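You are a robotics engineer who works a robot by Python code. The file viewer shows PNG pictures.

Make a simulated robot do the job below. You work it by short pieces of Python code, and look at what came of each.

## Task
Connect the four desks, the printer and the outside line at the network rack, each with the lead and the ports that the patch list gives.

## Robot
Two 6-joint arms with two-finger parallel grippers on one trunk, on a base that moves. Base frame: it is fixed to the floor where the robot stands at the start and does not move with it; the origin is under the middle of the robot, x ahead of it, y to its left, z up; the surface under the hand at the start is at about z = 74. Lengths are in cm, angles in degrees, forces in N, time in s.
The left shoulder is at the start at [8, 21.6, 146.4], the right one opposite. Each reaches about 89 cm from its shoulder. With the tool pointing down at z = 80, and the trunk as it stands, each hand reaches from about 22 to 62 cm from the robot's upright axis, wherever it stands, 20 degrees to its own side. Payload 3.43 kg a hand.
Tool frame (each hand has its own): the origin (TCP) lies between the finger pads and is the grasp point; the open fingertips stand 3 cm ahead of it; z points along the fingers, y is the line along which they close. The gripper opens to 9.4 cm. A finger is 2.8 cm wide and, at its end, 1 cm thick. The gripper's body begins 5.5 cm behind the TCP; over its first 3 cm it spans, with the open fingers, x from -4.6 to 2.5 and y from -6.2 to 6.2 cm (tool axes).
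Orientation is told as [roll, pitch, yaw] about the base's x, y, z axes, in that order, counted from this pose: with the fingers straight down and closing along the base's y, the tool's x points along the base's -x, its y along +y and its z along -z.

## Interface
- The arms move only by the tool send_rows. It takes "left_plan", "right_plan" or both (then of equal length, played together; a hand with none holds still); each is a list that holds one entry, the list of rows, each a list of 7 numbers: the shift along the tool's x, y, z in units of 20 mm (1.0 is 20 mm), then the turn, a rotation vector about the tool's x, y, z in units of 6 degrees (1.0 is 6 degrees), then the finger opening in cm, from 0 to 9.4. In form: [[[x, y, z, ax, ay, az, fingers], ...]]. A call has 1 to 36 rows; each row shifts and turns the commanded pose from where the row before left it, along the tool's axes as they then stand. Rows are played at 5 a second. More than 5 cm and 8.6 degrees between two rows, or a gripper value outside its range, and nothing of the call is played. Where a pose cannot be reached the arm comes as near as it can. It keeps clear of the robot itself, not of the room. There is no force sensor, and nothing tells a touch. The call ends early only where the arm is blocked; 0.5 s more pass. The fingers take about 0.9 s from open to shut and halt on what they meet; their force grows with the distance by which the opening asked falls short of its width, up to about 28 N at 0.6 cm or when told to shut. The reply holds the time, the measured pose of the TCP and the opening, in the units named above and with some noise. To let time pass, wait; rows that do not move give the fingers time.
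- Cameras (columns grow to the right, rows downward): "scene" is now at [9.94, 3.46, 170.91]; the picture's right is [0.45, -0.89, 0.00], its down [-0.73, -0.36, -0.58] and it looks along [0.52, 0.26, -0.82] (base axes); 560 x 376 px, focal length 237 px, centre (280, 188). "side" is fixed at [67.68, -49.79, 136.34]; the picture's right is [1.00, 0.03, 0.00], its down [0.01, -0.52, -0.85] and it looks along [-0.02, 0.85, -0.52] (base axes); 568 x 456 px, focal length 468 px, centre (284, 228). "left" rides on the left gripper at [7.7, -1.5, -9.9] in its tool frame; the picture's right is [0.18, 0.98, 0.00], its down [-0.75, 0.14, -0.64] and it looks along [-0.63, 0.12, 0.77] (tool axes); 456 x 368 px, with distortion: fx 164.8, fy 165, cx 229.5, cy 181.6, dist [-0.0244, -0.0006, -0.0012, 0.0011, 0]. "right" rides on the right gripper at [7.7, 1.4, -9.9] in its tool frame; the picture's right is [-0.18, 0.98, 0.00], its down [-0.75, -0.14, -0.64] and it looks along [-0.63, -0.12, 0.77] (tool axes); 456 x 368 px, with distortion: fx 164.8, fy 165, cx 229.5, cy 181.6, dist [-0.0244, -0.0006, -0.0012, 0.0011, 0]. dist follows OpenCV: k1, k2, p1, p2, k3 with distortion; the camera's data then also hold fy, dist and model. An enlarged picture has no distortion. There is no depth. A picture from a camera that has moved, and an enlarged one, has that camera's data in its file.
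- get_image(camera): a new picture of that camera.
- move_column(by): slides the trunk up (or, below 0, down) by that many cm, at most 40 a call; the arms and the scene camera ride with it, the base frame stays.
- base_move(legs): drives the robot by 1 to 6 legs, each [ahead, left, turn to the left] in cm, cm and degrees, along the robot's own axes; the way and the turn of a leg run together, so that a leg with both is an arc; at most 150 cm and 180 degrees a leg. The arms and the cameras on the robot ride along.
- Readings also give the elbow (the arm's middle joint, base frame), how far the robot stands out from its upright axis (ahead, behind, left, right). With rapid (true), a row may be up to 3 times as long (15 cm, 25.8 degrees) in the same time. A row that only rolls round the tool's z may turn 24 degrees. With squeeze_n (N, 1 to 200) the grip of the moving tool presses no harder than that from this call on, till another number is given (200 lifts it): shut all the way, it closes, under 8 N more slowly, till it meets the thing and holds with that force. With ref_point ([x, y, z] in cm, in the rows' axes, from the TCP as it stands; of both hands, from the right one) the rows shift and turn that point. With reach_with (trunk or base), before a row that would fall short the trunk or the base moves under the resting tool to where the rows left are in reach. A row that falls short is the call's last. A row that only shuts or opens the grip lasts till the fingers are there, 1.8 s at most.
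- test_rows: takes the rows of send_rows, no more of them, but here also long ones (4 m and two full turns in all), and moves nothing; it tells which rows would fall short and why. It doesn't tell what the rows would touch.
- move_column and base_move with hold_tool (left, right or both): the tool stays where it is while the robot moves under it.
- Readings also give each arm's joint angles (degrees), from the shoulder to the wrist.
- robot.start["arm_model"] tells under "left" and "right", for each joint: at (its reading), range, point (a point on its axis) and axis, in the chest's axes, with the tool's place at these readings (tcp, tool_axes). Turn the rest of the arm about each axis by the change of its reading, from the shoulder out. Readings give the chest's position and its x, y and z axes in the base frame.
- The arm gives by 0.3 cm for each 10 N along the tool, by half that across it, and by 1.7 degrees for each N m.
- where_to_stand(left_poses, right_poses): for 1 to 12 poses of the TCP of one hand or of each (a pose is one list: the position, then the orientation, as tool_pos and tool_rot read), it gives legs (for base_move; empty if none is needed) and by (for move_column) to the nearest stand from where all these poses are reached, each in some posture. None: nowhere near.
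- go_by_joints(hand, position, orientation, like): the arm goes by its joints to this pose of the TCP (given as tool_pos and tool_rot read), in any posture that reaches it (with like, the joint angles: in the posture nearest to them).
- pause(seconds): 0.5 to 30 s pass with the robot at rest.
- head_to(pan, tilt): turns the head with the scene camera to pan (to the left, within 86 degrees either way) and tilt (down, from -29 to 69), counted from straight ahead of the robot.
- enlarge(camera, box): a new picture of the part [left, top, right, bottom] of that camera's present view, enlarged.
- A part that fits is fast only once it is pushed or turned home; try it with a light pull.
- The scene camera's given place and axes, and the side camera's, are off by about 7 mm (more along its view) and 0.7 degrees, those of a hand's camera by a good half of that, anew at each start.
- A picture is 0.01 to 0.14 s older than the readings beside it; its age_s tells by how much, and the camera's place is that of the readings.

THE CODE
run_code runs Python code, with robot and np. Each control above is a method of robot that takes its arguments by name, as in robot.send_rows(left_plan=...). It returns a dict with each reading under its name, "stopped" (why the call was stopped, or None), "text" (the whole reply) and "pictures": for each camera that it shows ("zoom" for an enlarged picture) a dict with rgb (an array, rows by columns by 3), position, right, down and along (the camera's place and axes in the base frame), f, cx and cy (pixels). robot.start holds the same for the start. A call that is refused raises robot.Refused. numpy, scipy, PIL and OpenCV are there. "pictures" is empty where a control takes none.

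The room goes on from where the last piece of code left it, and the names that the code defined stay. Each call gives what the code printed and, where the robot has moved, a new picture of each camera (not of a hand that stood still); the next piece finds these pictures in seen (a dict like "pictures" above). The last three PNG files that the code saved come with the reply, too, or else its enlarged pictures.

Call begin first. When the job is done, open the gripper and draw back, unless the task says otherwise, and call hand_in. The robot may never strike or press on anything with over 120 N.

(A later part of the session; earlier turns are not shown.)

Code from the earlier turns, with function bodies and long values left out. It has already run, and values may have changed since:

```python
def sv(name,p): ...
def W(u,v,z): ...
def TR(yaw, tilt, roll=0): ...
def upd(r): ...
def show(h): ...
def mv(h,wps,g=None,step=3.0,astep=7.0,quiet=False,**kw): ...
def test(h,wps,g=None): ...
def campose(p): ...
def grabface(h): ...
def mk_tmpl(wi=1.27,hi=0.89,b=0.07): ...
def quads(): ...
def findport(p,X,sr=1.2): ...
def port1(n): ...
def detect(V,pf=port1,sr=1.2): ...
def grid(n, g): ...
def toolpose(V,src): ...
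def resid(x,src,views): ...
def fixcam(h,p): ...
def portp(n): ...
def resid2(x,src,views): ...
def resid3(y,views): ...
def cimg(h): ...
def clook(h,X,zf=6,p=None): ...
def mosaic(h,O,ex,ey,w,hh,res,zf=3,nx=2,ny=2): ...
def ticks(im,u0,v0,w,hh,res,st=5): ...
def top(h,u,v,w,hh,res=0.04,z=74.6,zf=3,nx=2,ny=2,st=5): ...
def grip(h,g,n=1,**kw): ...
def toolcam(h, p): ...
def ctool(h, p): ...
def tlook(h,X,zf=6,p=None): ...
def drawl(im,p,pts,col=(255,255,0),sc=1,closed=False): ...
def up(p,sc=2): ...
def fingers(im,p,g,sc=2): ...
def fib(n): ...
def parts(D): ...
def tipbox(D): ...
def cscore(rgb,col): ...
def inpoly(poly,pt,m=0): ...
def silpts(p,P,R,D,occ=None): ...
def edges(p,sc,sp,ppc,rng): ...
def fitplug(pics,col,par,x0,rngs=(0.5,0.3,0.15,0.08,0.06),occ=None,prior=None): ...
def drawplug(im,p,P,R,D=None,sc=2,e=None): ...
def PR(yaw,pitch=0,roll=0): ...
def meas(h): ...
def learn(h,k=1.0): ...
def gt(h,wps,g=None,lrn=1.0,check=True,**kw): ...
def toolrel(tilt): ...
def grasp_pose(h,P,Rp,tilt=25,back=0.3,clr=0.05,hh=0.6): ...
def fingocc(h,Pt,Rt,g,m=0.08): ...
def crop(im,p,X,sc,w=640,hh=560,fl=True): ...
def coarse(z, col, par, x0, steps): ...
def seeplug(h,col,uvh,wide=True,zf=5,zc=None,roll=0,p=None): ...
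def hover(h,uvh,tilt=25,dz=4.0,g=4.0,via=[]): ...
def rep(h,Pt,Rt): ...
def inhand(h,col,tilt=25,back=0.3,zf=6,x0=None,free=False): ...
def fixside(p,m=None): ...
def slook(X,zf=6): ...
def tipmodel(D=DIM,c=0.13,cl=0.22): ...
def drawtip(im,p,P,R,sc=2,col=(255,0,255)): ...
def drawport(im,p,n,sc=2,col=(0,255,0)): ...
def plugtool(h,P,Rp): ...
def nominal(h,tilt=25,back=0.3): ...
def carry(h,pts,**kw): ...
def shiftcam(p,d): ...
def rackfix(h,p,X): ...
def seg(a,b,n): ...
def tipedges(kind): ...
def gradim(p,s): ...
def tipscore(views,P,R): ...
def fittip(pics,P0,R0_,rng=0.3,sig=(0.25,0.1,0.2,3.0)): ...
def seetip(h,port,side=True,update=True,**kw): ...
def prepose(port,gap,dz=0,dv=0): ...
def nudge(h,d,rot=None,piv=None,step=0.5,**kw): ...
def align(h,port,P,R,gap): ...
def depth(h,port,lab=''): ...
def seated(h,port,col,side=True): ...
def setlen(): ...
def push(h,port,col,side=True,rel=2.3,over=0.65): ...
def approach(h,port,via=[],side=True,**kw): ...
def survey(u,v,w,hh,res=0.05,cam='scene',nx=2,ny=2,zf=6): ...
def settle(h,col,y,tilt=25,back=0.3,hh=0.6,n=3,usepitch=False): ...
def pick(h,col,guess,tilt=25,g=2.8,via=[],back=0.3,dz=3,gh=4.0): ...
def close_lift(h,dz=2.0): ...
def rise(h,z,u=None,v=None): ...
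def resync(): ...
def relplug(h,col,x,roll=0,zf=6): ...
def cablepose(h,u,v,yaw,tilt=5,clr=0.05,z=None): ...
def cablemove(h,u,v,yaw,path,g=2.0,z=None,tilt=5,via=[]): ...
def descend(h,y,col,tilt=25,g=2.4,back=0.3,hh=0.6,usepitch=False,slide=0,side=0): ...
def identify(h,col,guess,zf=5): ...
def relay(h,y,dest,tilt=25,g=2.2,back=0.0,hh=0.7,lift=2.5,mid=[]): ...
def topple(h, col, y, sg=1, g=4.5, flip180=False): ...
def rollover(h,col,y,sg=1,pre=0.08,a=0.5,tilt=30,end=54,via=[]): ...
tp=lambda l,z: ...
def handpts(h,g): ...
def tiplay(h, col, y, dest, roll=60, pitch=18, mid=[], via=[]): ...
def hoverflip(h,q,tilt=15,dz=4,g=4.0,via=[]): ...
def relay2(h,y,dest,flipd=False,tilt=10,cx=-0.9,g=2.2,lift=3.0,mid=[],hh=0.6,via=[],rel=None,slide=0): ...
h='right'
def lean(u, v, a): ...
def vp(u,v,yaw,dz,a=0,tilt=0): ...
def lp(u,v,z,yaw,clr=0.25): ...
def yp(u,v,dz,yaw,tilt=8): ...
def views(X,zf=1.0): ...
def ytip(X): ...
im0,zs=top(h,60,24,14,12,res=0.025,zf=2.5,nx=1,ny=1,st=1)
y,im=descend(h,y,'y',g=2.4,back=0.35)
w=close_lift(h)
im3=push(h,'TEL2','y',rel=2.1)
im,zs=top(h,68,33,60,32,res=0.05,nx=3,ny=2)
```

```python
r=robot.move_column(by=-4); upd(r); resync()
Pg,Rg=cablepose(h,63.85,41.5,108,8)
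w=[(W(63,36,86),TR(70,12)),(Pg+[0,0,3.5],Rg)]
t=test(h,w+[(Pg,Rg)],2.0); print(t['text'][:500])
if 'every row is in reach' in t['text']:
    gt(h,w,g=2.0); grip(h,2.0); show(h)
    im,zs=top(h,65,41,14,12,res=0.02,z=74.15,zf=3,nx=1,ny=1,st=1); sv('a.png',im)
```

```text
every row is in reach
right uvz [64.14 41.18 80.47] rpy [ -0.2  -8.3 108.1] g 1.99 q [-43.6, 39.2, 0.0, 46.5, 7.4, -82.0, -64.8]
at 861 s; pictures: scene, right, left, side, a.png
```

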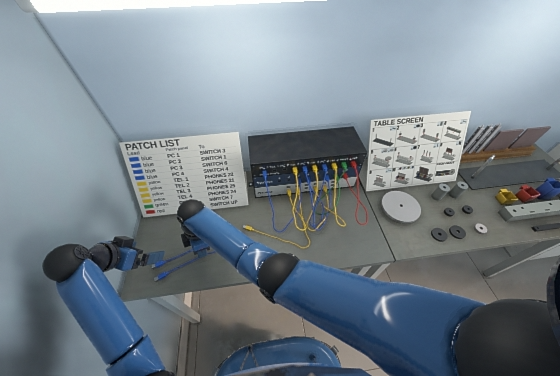

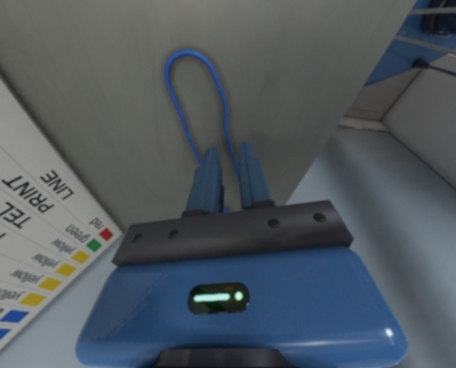

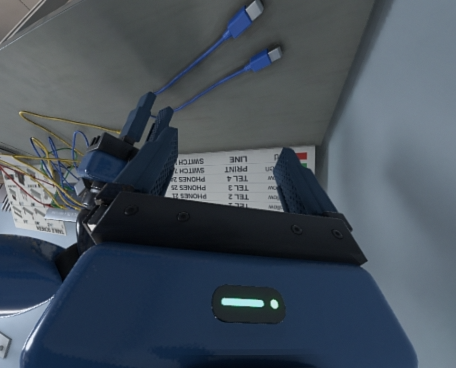

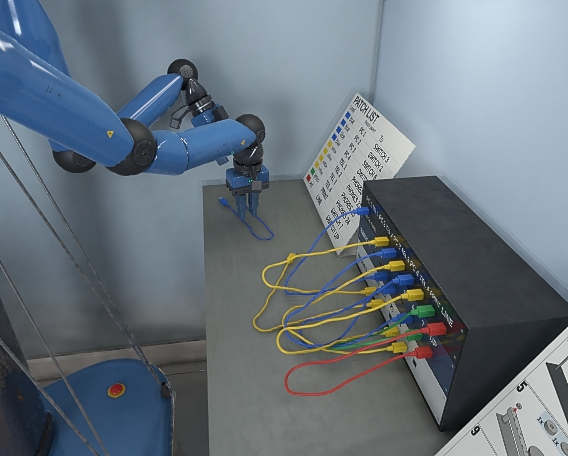

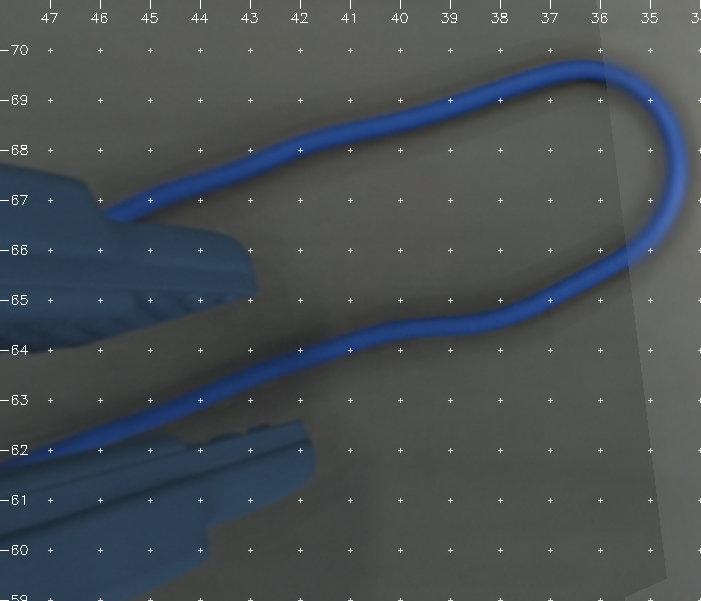

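```python
Pg,Rg=cablepose(h,63.95,41.5,108,8)
gt(h,[(Pg,Rg)],step=1.0,lrn=0)
w=grip(h,0.0); print(w)
if 0.2<w<0.45:
    gt(h,[yp(64.5,39,0.6,106),yp(64.5,34,0.6,100),yp(62,26,0.6,88),yp(58,17,0.6,80),yp(57.8,16.5,0.1,80)],step=0.8,lrn=0)
    grip(h,1.6); gt(h,[yp(57.8,16.5,5,80)],step=1.0,lrn=0)
    gt(h,[(W(60,24,85),TR(70,18))],g=7.5)
    im,zs=top(h,63,25,32,20,res=0.03,nx=2,ny=2); sv('a.png',im)
```

```text
0.31
at 874 s; pictures: scene, right, side, a.png
```

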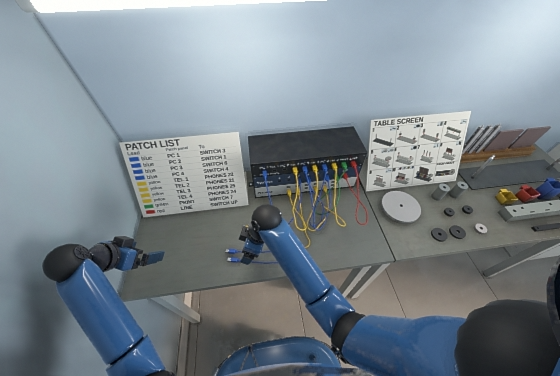

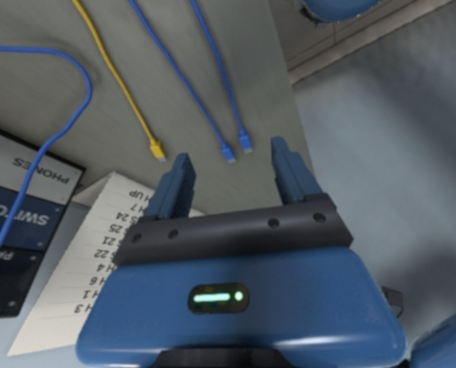

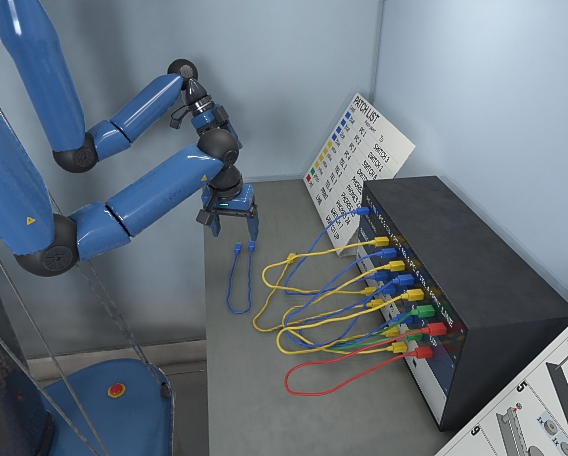

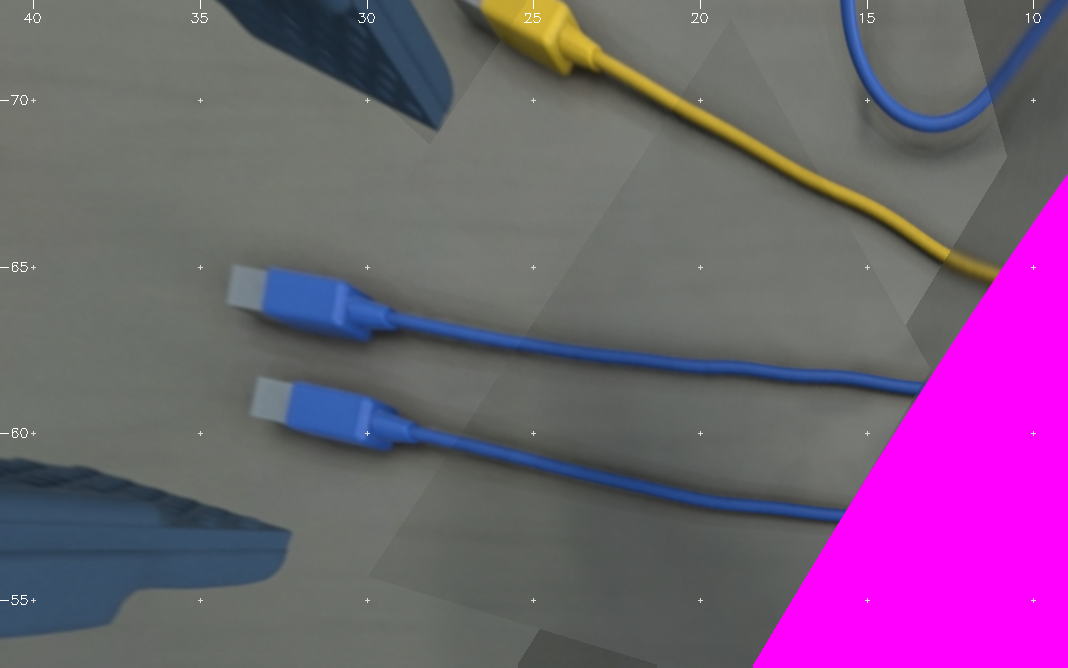

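```python
y,im,ok=pick(h,'b',np.array([64.2,32.6,81.]),g=2.2,back=0.35)
print(y,ok); sv('a.png',im)
```

```text
plug [64.03 32.67 79.55] 0.004 [(90, 90)] | free [64.04 32.74 79.68 74.48  0.43  0.03] 0.003
  plug [64.13 32.76 80.01 74.46  1.19  0.95] 0.002 [(80, 81)] err [ 0.15 -0.11 -0.03] yaw 0.4
  plug [64.13 32.78 80.09 74.45  1.04  1.07] 0.002 [(81, 81)] err [ 0.11 -0.12 -0.04] yaw 0.5
[64.13 32.78 80.09 74.45  1.04  1.07] True
at 878 s; pictures: scene, right, side, a.png
```

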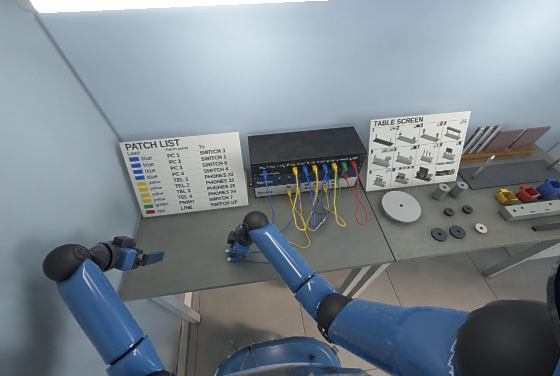

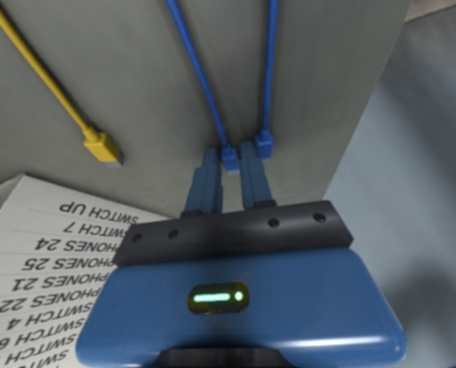

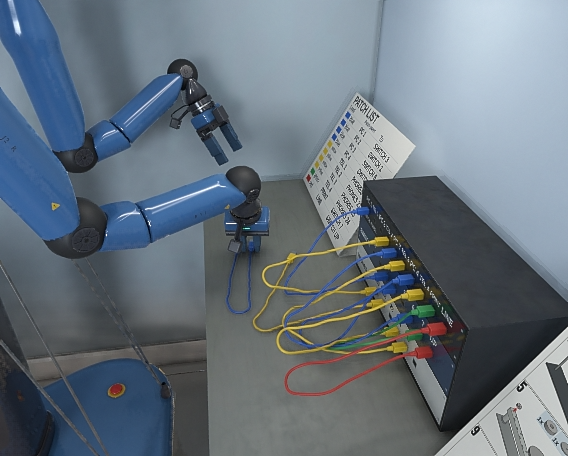

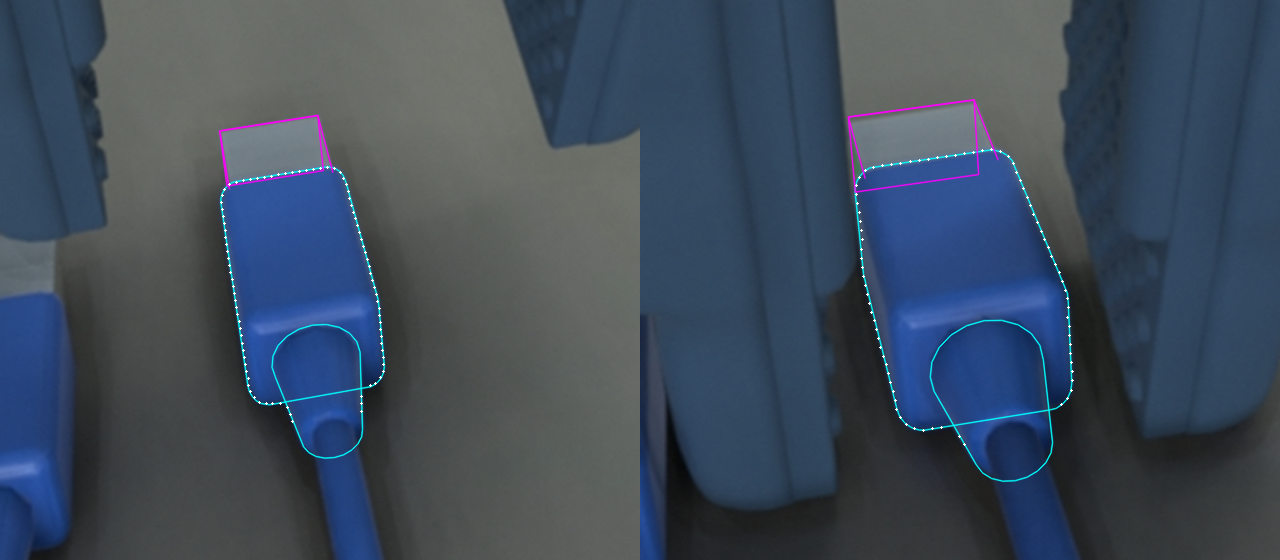

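```python
w=close_lift(h)
if 1.2<w<1.4:
    im2=approach(h,'S1',via=[(65.5,31,80,74),(69,24,85,48),(72.5,15.5,87,18),(77,11.8,86.5,3),(81,11.3,85,0)])
    sv('a.png',im2)
```

```text
grip 1.29
 ports 1 0.05 camfix [0.04 0.02 0.03] | fit [-0.02 -0.03 -0.04  0.15] 51.3 | tip-port [-1.17  0.12  0.29] yaw,pitch,roll [-0.07  0.43  0.01]
 ports 0 0 camfix [0. 0. 0.] | fit [-0.05  0.02  0.03 -0.18] 37.8 | tip-port [-0.66 -0.23  0.04] yaw,pitch,roll [-0.03 -0.45 -0.05]
 ports 1 0.03 camfix [ 0.02 -0.01  0.03] | fit [ 0.2  -0.04 -0.14  0.01] 47.1 | tip-port [-0.08  0.24 -0.11] yaw,pitch,roll [ 0.01  0.33 -0.15]
 ports 1 0.03 camfix [ 0.02 -0.01  0.03] | fit [-0.08  0.01  0.02  0.  ] 44.6 | tip-port [-0.47 -0.06  0.01] yaw,pitch,roll [ 0.   -0.24 -0.09]
at 887 s; pictures: scene, right, side, a.png
```

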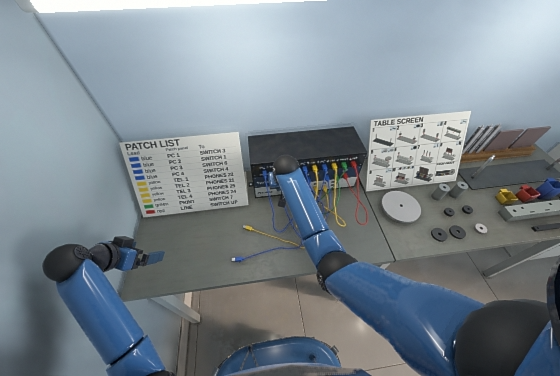

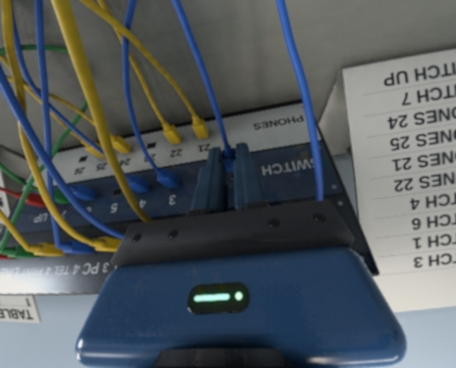

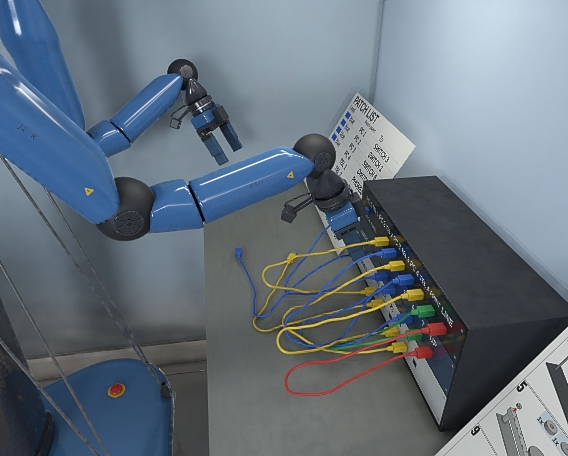

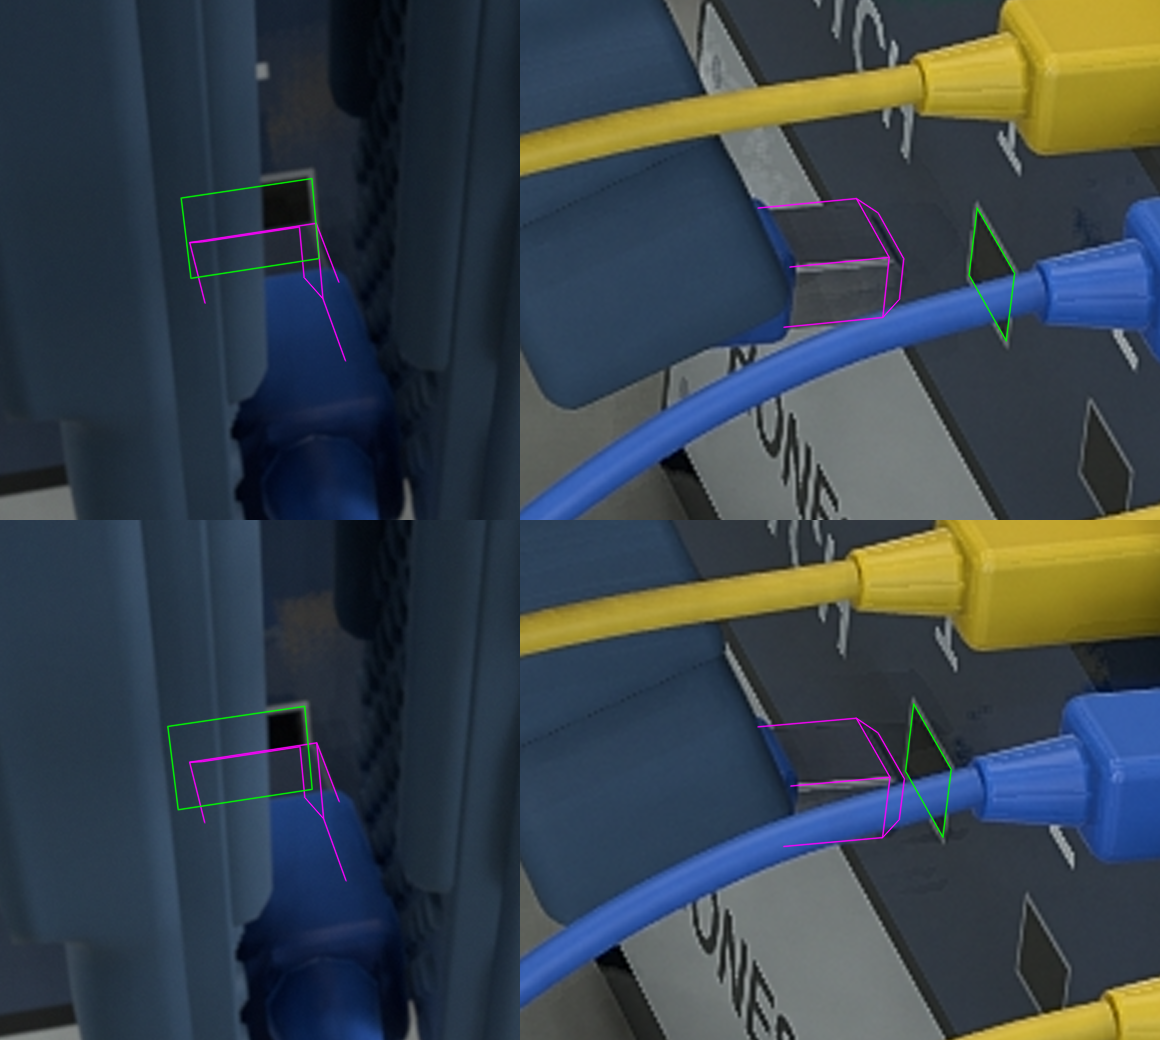

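```python
im3=push(h,'S1','b',rel=2.1)
sv('a.png',im3)
```

```text
start shoulder-port [-1.82 -0.06  0.02] [ 0.   -0.24 -0.09] n 1 grip 1.28
  cmd -0.85 shoulder-port [-0.94 -0.01  0.02] [ 0.04 -0.52 -0.1 ] n 1 grip 1.28
  cmd 0.65 shoulder-port [-0.11  0.08  0.1 ] [ 0.01 -1.17 -0.16] n 1 grip 1.28
  pull -0.44 shoulder-port [ 0.   -0.04 -0.01] [-0.11  0.13 -0.03] n 1 grip 1.28
 seated S1 [ 0.   -0.04  0.03 -1.12] 0.006 [(56, 83), (89, 102)]
at 895 s; pictures: scene, right, side, a.png
```

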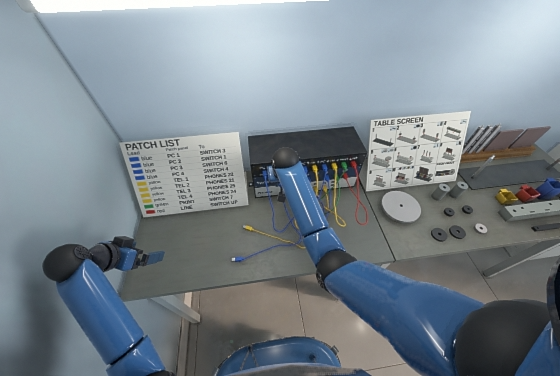

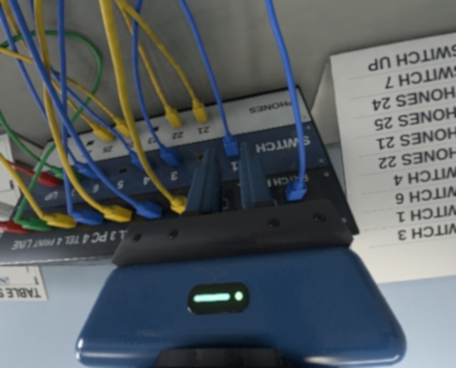

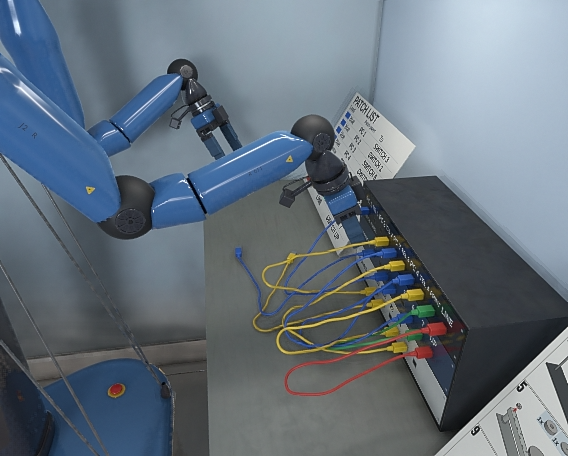

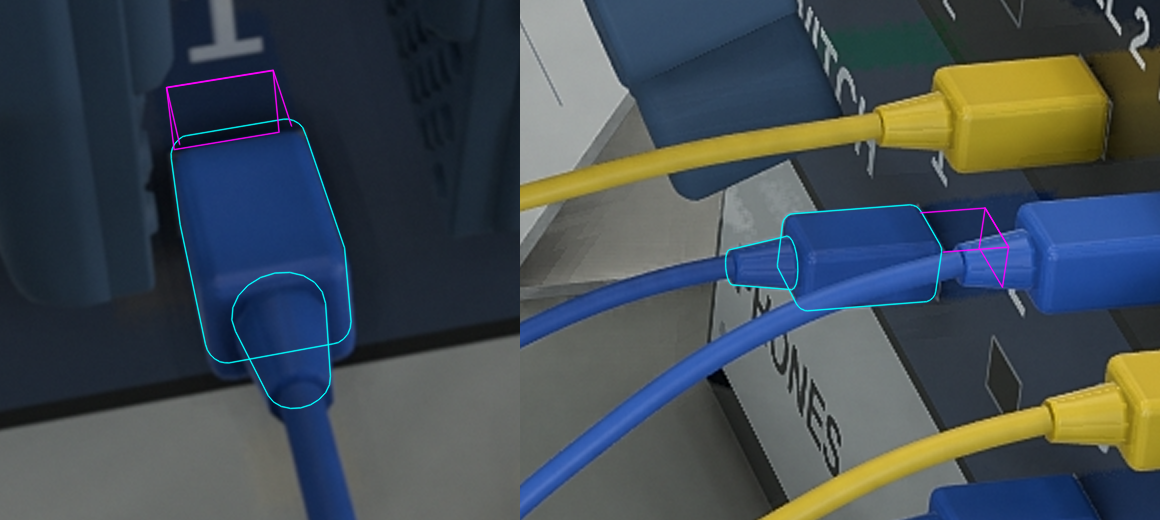

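```python
gt(h,[(W(81,11.3,95),TR(0,25)),(W(75,14,98),TR(5,25)),(W(68,20,94),TR(35,22)),(W(63,25,87),TR(85,18))],step=2.0)
hover(h,[60.8,31.0,98],dz=3.5,g=5)
im0,zs=top(h,62,28,14,12,res=0.025,zf=2.5,nx=1,ny=1,st=1)
y,im=identify(h,'b',np.array([60.8,31.0,98.]))
sv('a.png',im); sv('b.png',im0)
```

```text
roll 0 [60.68 30.53 87.14 74.57  1.05 -0.17] 0.004 [(95, 95)]
  roll 90 [60.78 28.6  88.31 75.93 -9.38 91.22] 0.007 [(72, 83)]
at 900 s; pictures: scene, right, side, a.png, b.png
```

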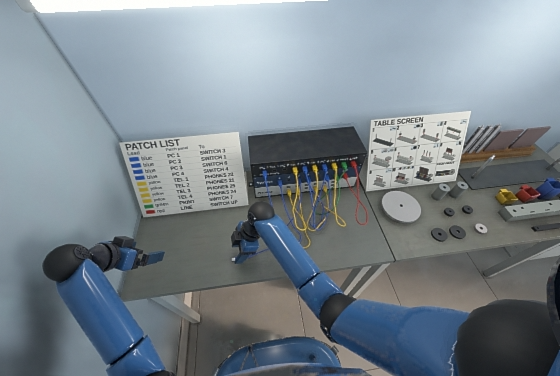

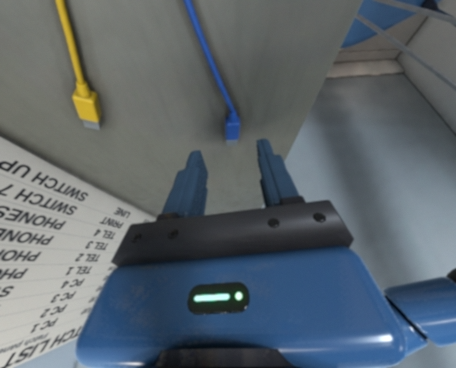

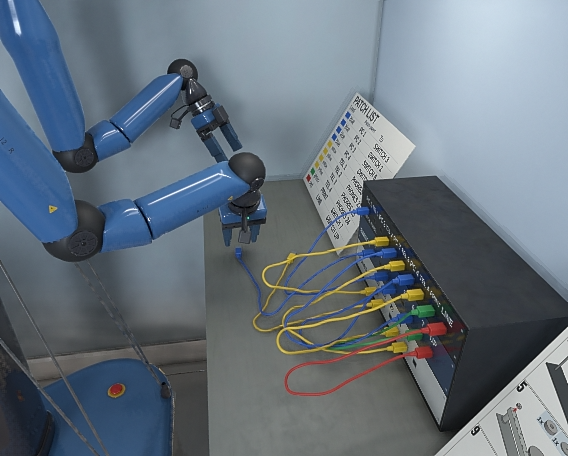

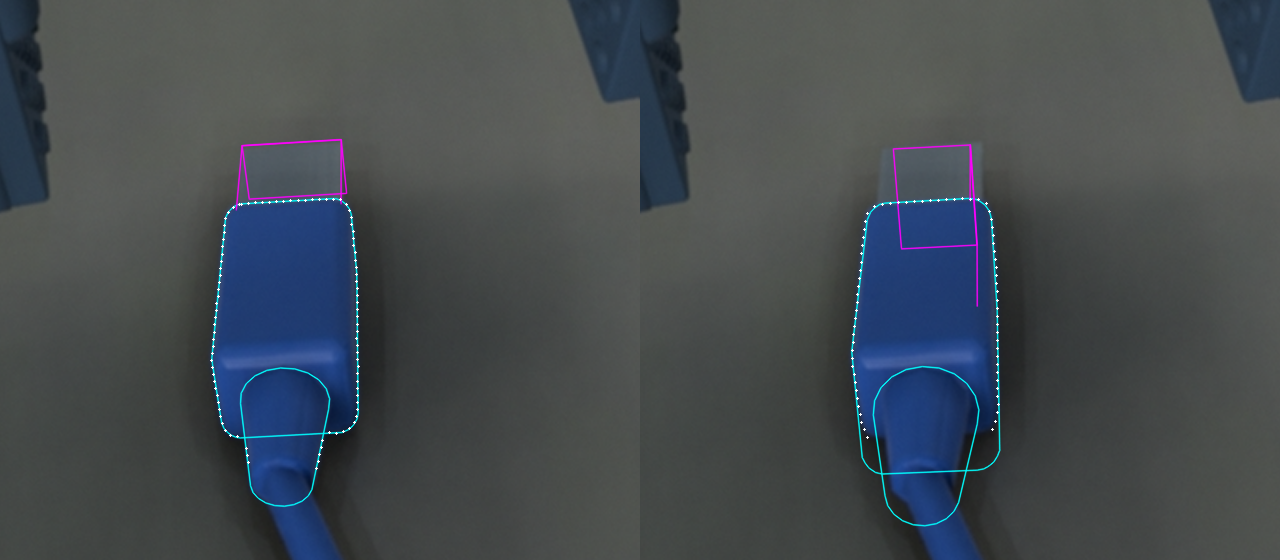

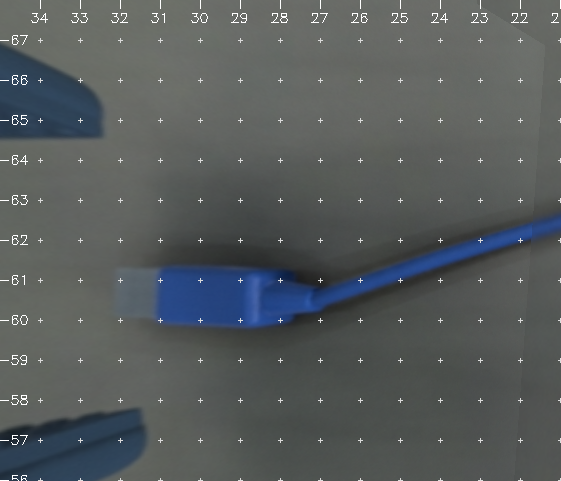

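```python
y,im=descend(h,y,'b',g=2.4,back=0.35)
w=close_lift(h)
if 1.2<w<1.4:
    im2=approach(h,'PC2',via=[(62,29.5,80,80),(66,24,87,52),(71.5,17,92,24),(77,11,92.5,5),(81,9.5,91,0)])
    sv('a.png',im2)
```

```text
plug [60.78 30.52 87.28 74.51  0.83  0.33] 0.001 [(81, 81)] err [-0.01  0.04 -0.13] yaw 0.1
  plug [60.71 30.5  87.37 74.51  0.54  0.61] 0.002 [(80, 80)] err [-0.05 -0.06 -0.02] yaw 0.2
 grip 1.29
 ports 2 0.1 camfix [ 0.08 -0.04  0.03] | fit [-0.01  0.    0.03  0.1 ] 53.3 | tip-port [-0.92  0.21  0.3 ] yaw,pitch,roll [-0.38 -0.04  0.24]
 ports 2 0.2 camfix [ 0.14 -0.07 -0.02] | fit [ 0.06 -0.03 -0.04  0.22] 54.5 | tip-port [-0.53 -0.01  0.02] yaw,pitch,roll [0.05 0.18 0.13]
at 912 s; pictures: scene, right, side, a.png
```

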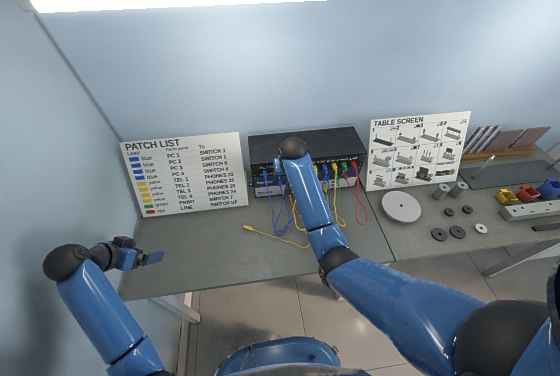

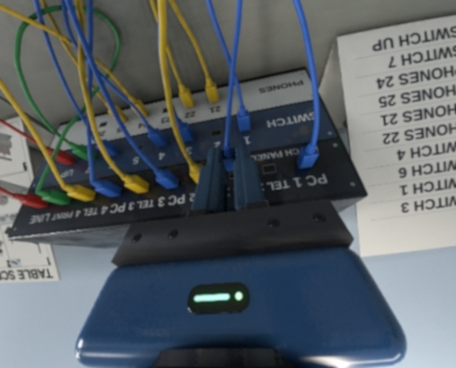

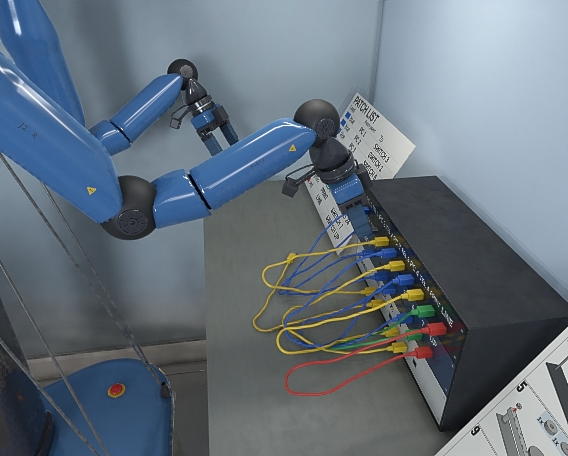

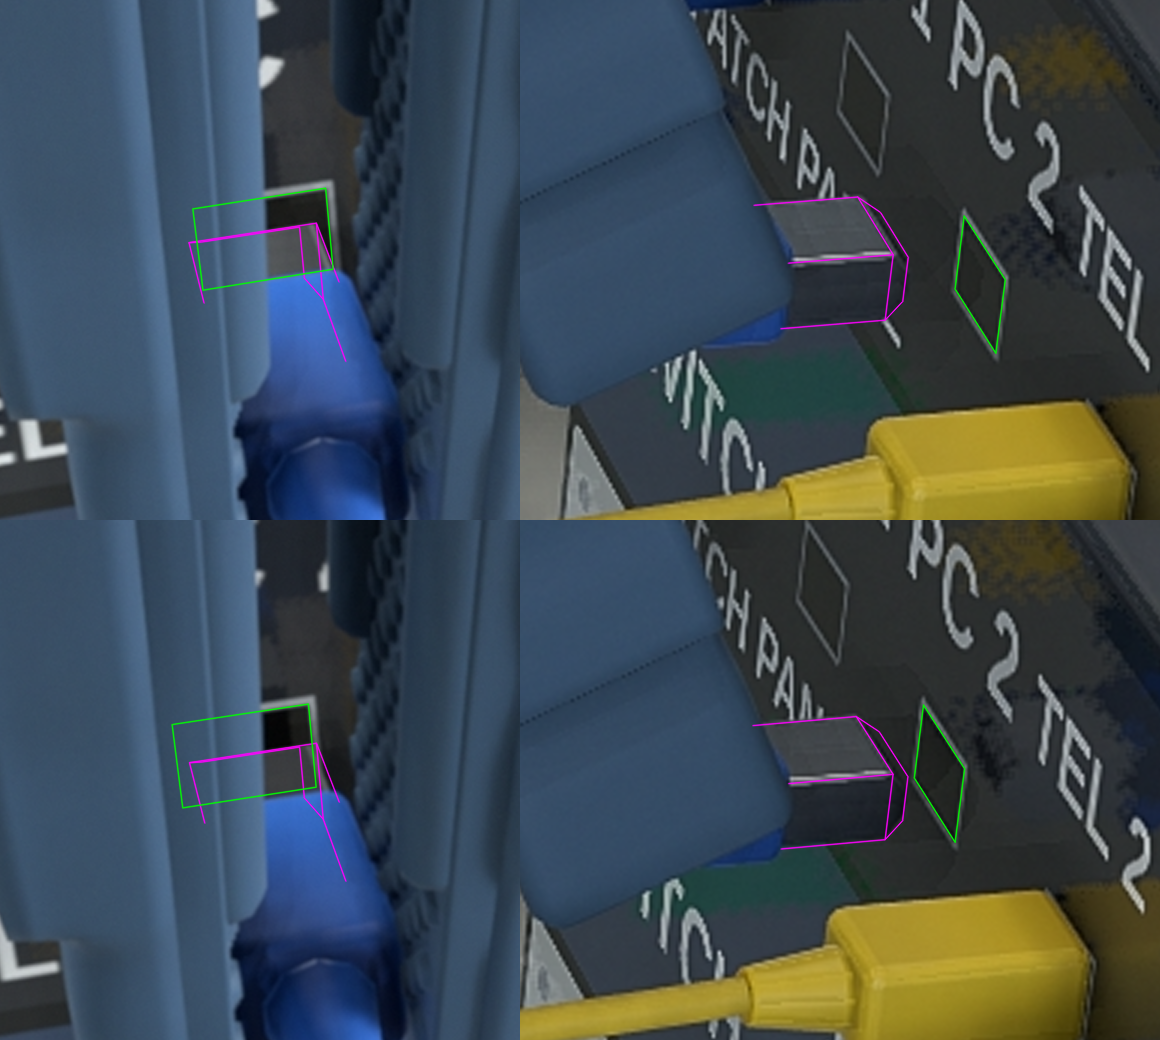

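```python
im3=push(h,'PC2','b',rel=2.1)
sv('a.png',im3)
gt(h,[(W(76,11,101),TR(0,25)),(W(67,17,97),TR(0,22)),(W(64,20,90),TR(0,18))],g=8.5)
im,zs=top(h,71,13,40,30,res=0.04,nx=2,ny=2); sv('b.png',im)
sv('c.png',up(slook(W(73,11,80),3.4)))
```

```text
start shoulder-port [-1.88 -0.01  0.02] [0.05 0.18 0.13] n 2 grip 1.29
  cmd -0.85 shoulder-port [-0.92 -0.03  0.01] [-0.02 -0.1  -0.01] n 2 grip 1.29
  cmd 0.65 shoulder-port [ 0.05 -0.03 -0.01] [-0.08 -0.57  0.01] n 2 grip 1.29
  pull -0.28 shoulder-port [ 0.02 -0.03 -0.  ] [-0.23  0.32  0.  ] n 2 grip 1.29
 seated PC2 [ 0.   -0.02  0.03 -0.53] 0.004 [(50, 81), (101, 101)]
at 923 s; pictures: scene, right, side, a.png, b.png, c.png
```

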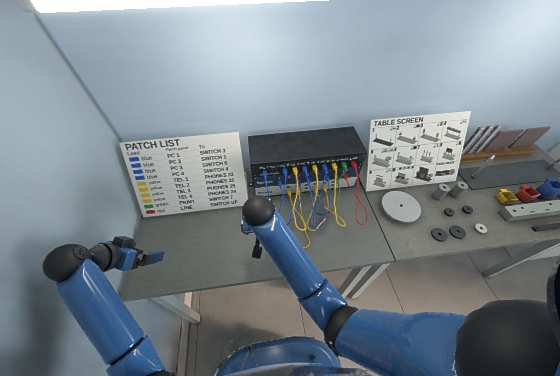

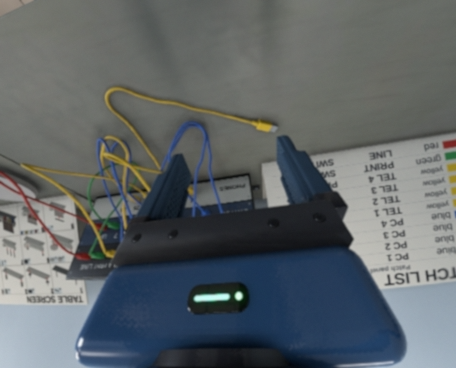

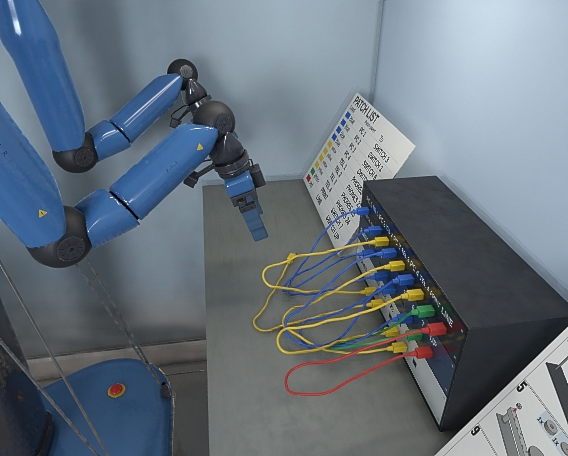

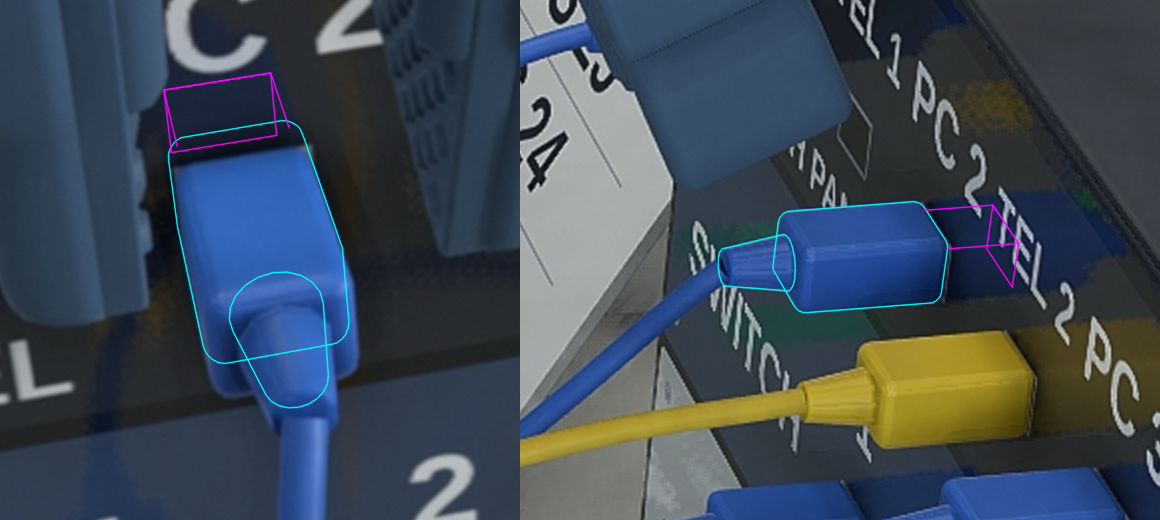

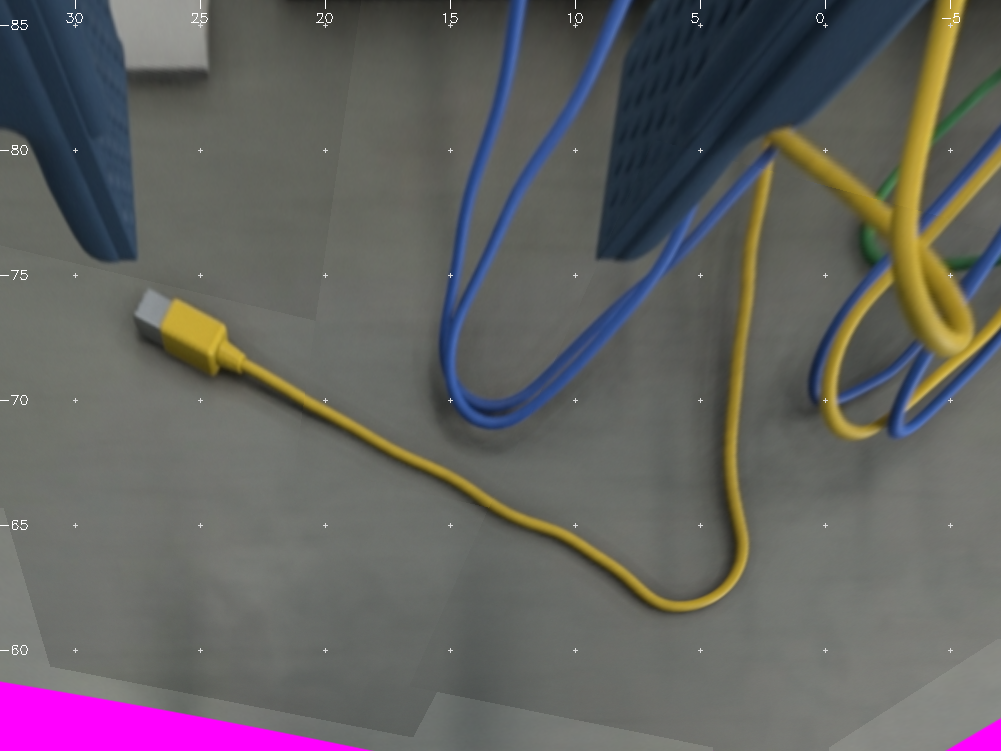

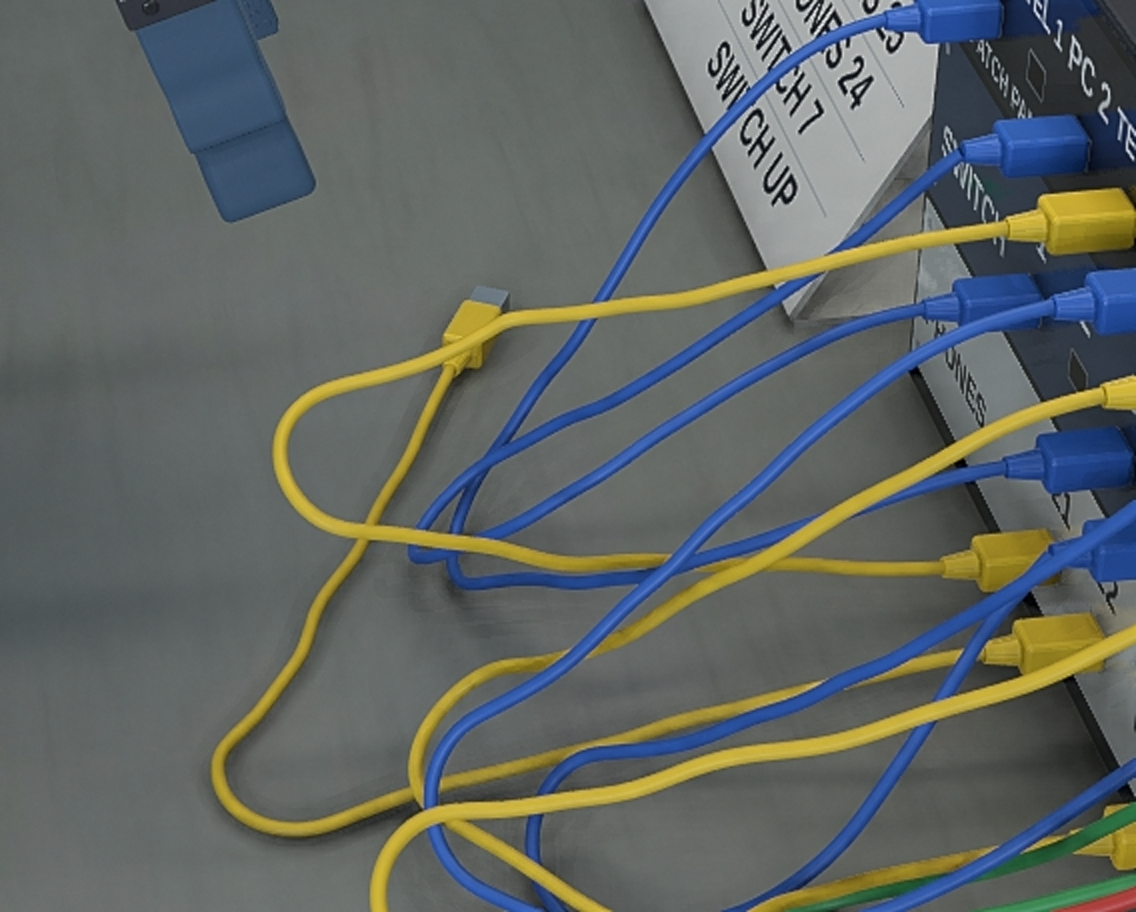

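```python
y,im,ok=pick(h,'y',np.array([73.2,26.0,57.]),g=2.4,back=0.35,via=[(W(67,24,88),TR(45,22))])
print(y,ok); sv('a.png',im)
```

```text
plug [72.95 26.21 61.41] 0.005 [(88, 88)] | free [73.04 26.33 61.87 74.43  1.7   0.51] 0.005
  plug [73.08 26.33 62.27 74.46  0.99  0.72] 0.002 [(81, 81)] err [-0.01 -0.04 -0.04] yaw 0.5
[73.08 26.33 62.27 74.46  0.99  0.72] True
at 927 s; pictures: scene, right, side, a.png
```

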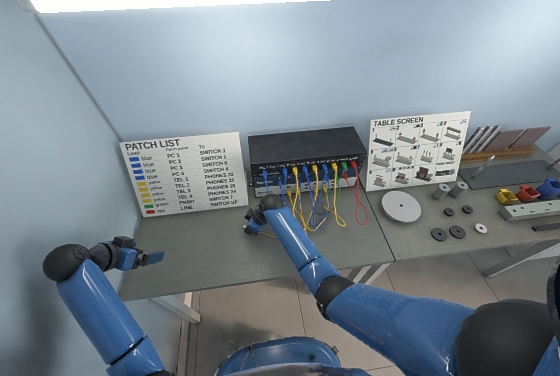

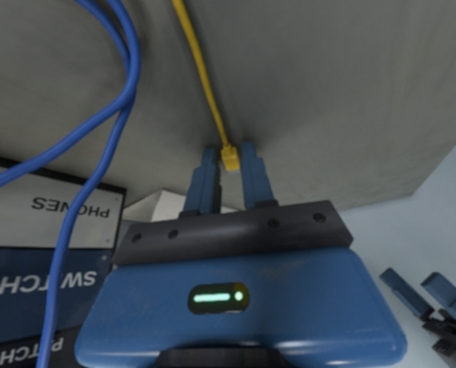

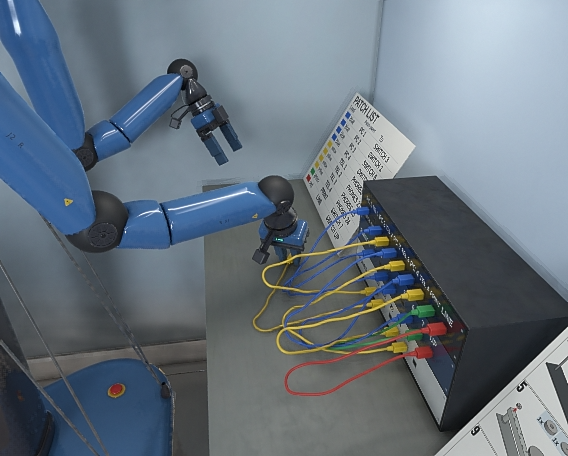

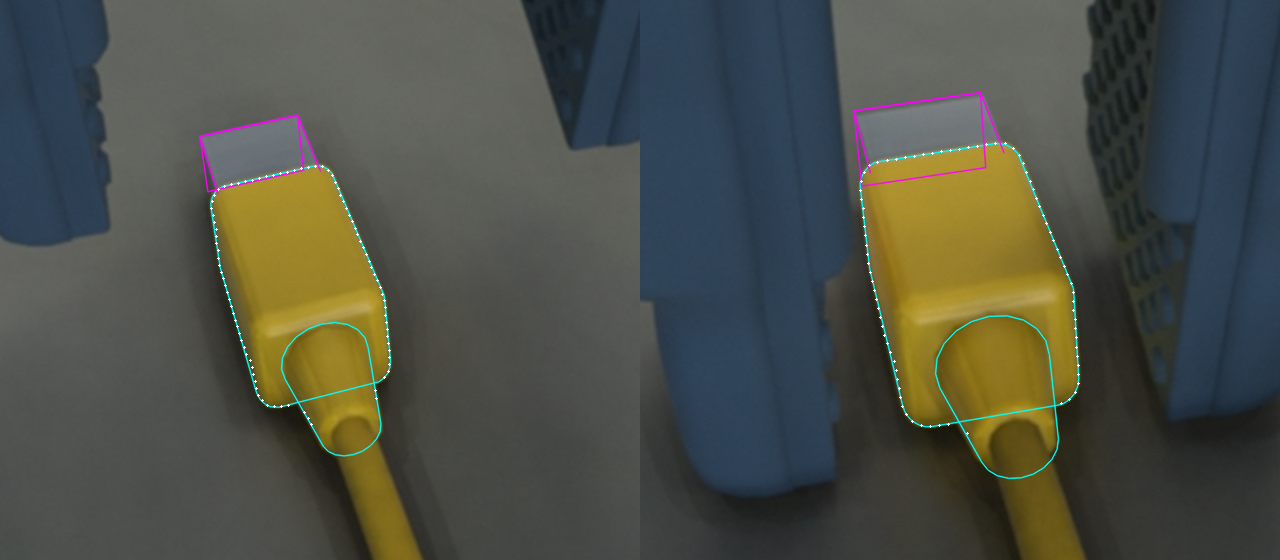

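```python
w=close_lift(h)
if 1.2<w<1.4:
    carry(h,[(71.5,26,80,60),(70,22,87,40),(72.5,16,92,14),(77,13.3,92.5,2)],step=1.2)
    s=up(slook(W(73,11,82),3.4))
    im2=approach(h,'TEL1',via=[(81,13.1,91,0)])
    sv('a.png',im2); sv('b.png',s)
```

```text
grip 1.29
 ports 0 0 camfix [0. 0. 0.] | fit [ 0.08  0.01 -0.02 -0.55] 52.0 | tip-port [-1.11 -0.1  -0.05] yaw,pitch,roll [-0.12 -0.39  0.08]
 ports 0 0 camfix [0. 0. 0.] | fit [ 0.16 -0.03 -0.1  -0.13] 55.9 | tip-port [-0.46  0.05  0.01] yaw,pitch,roll [-0.11  0.04  0.13]
at 936 s; pictures: scene, right, side, a.png, b.png
```

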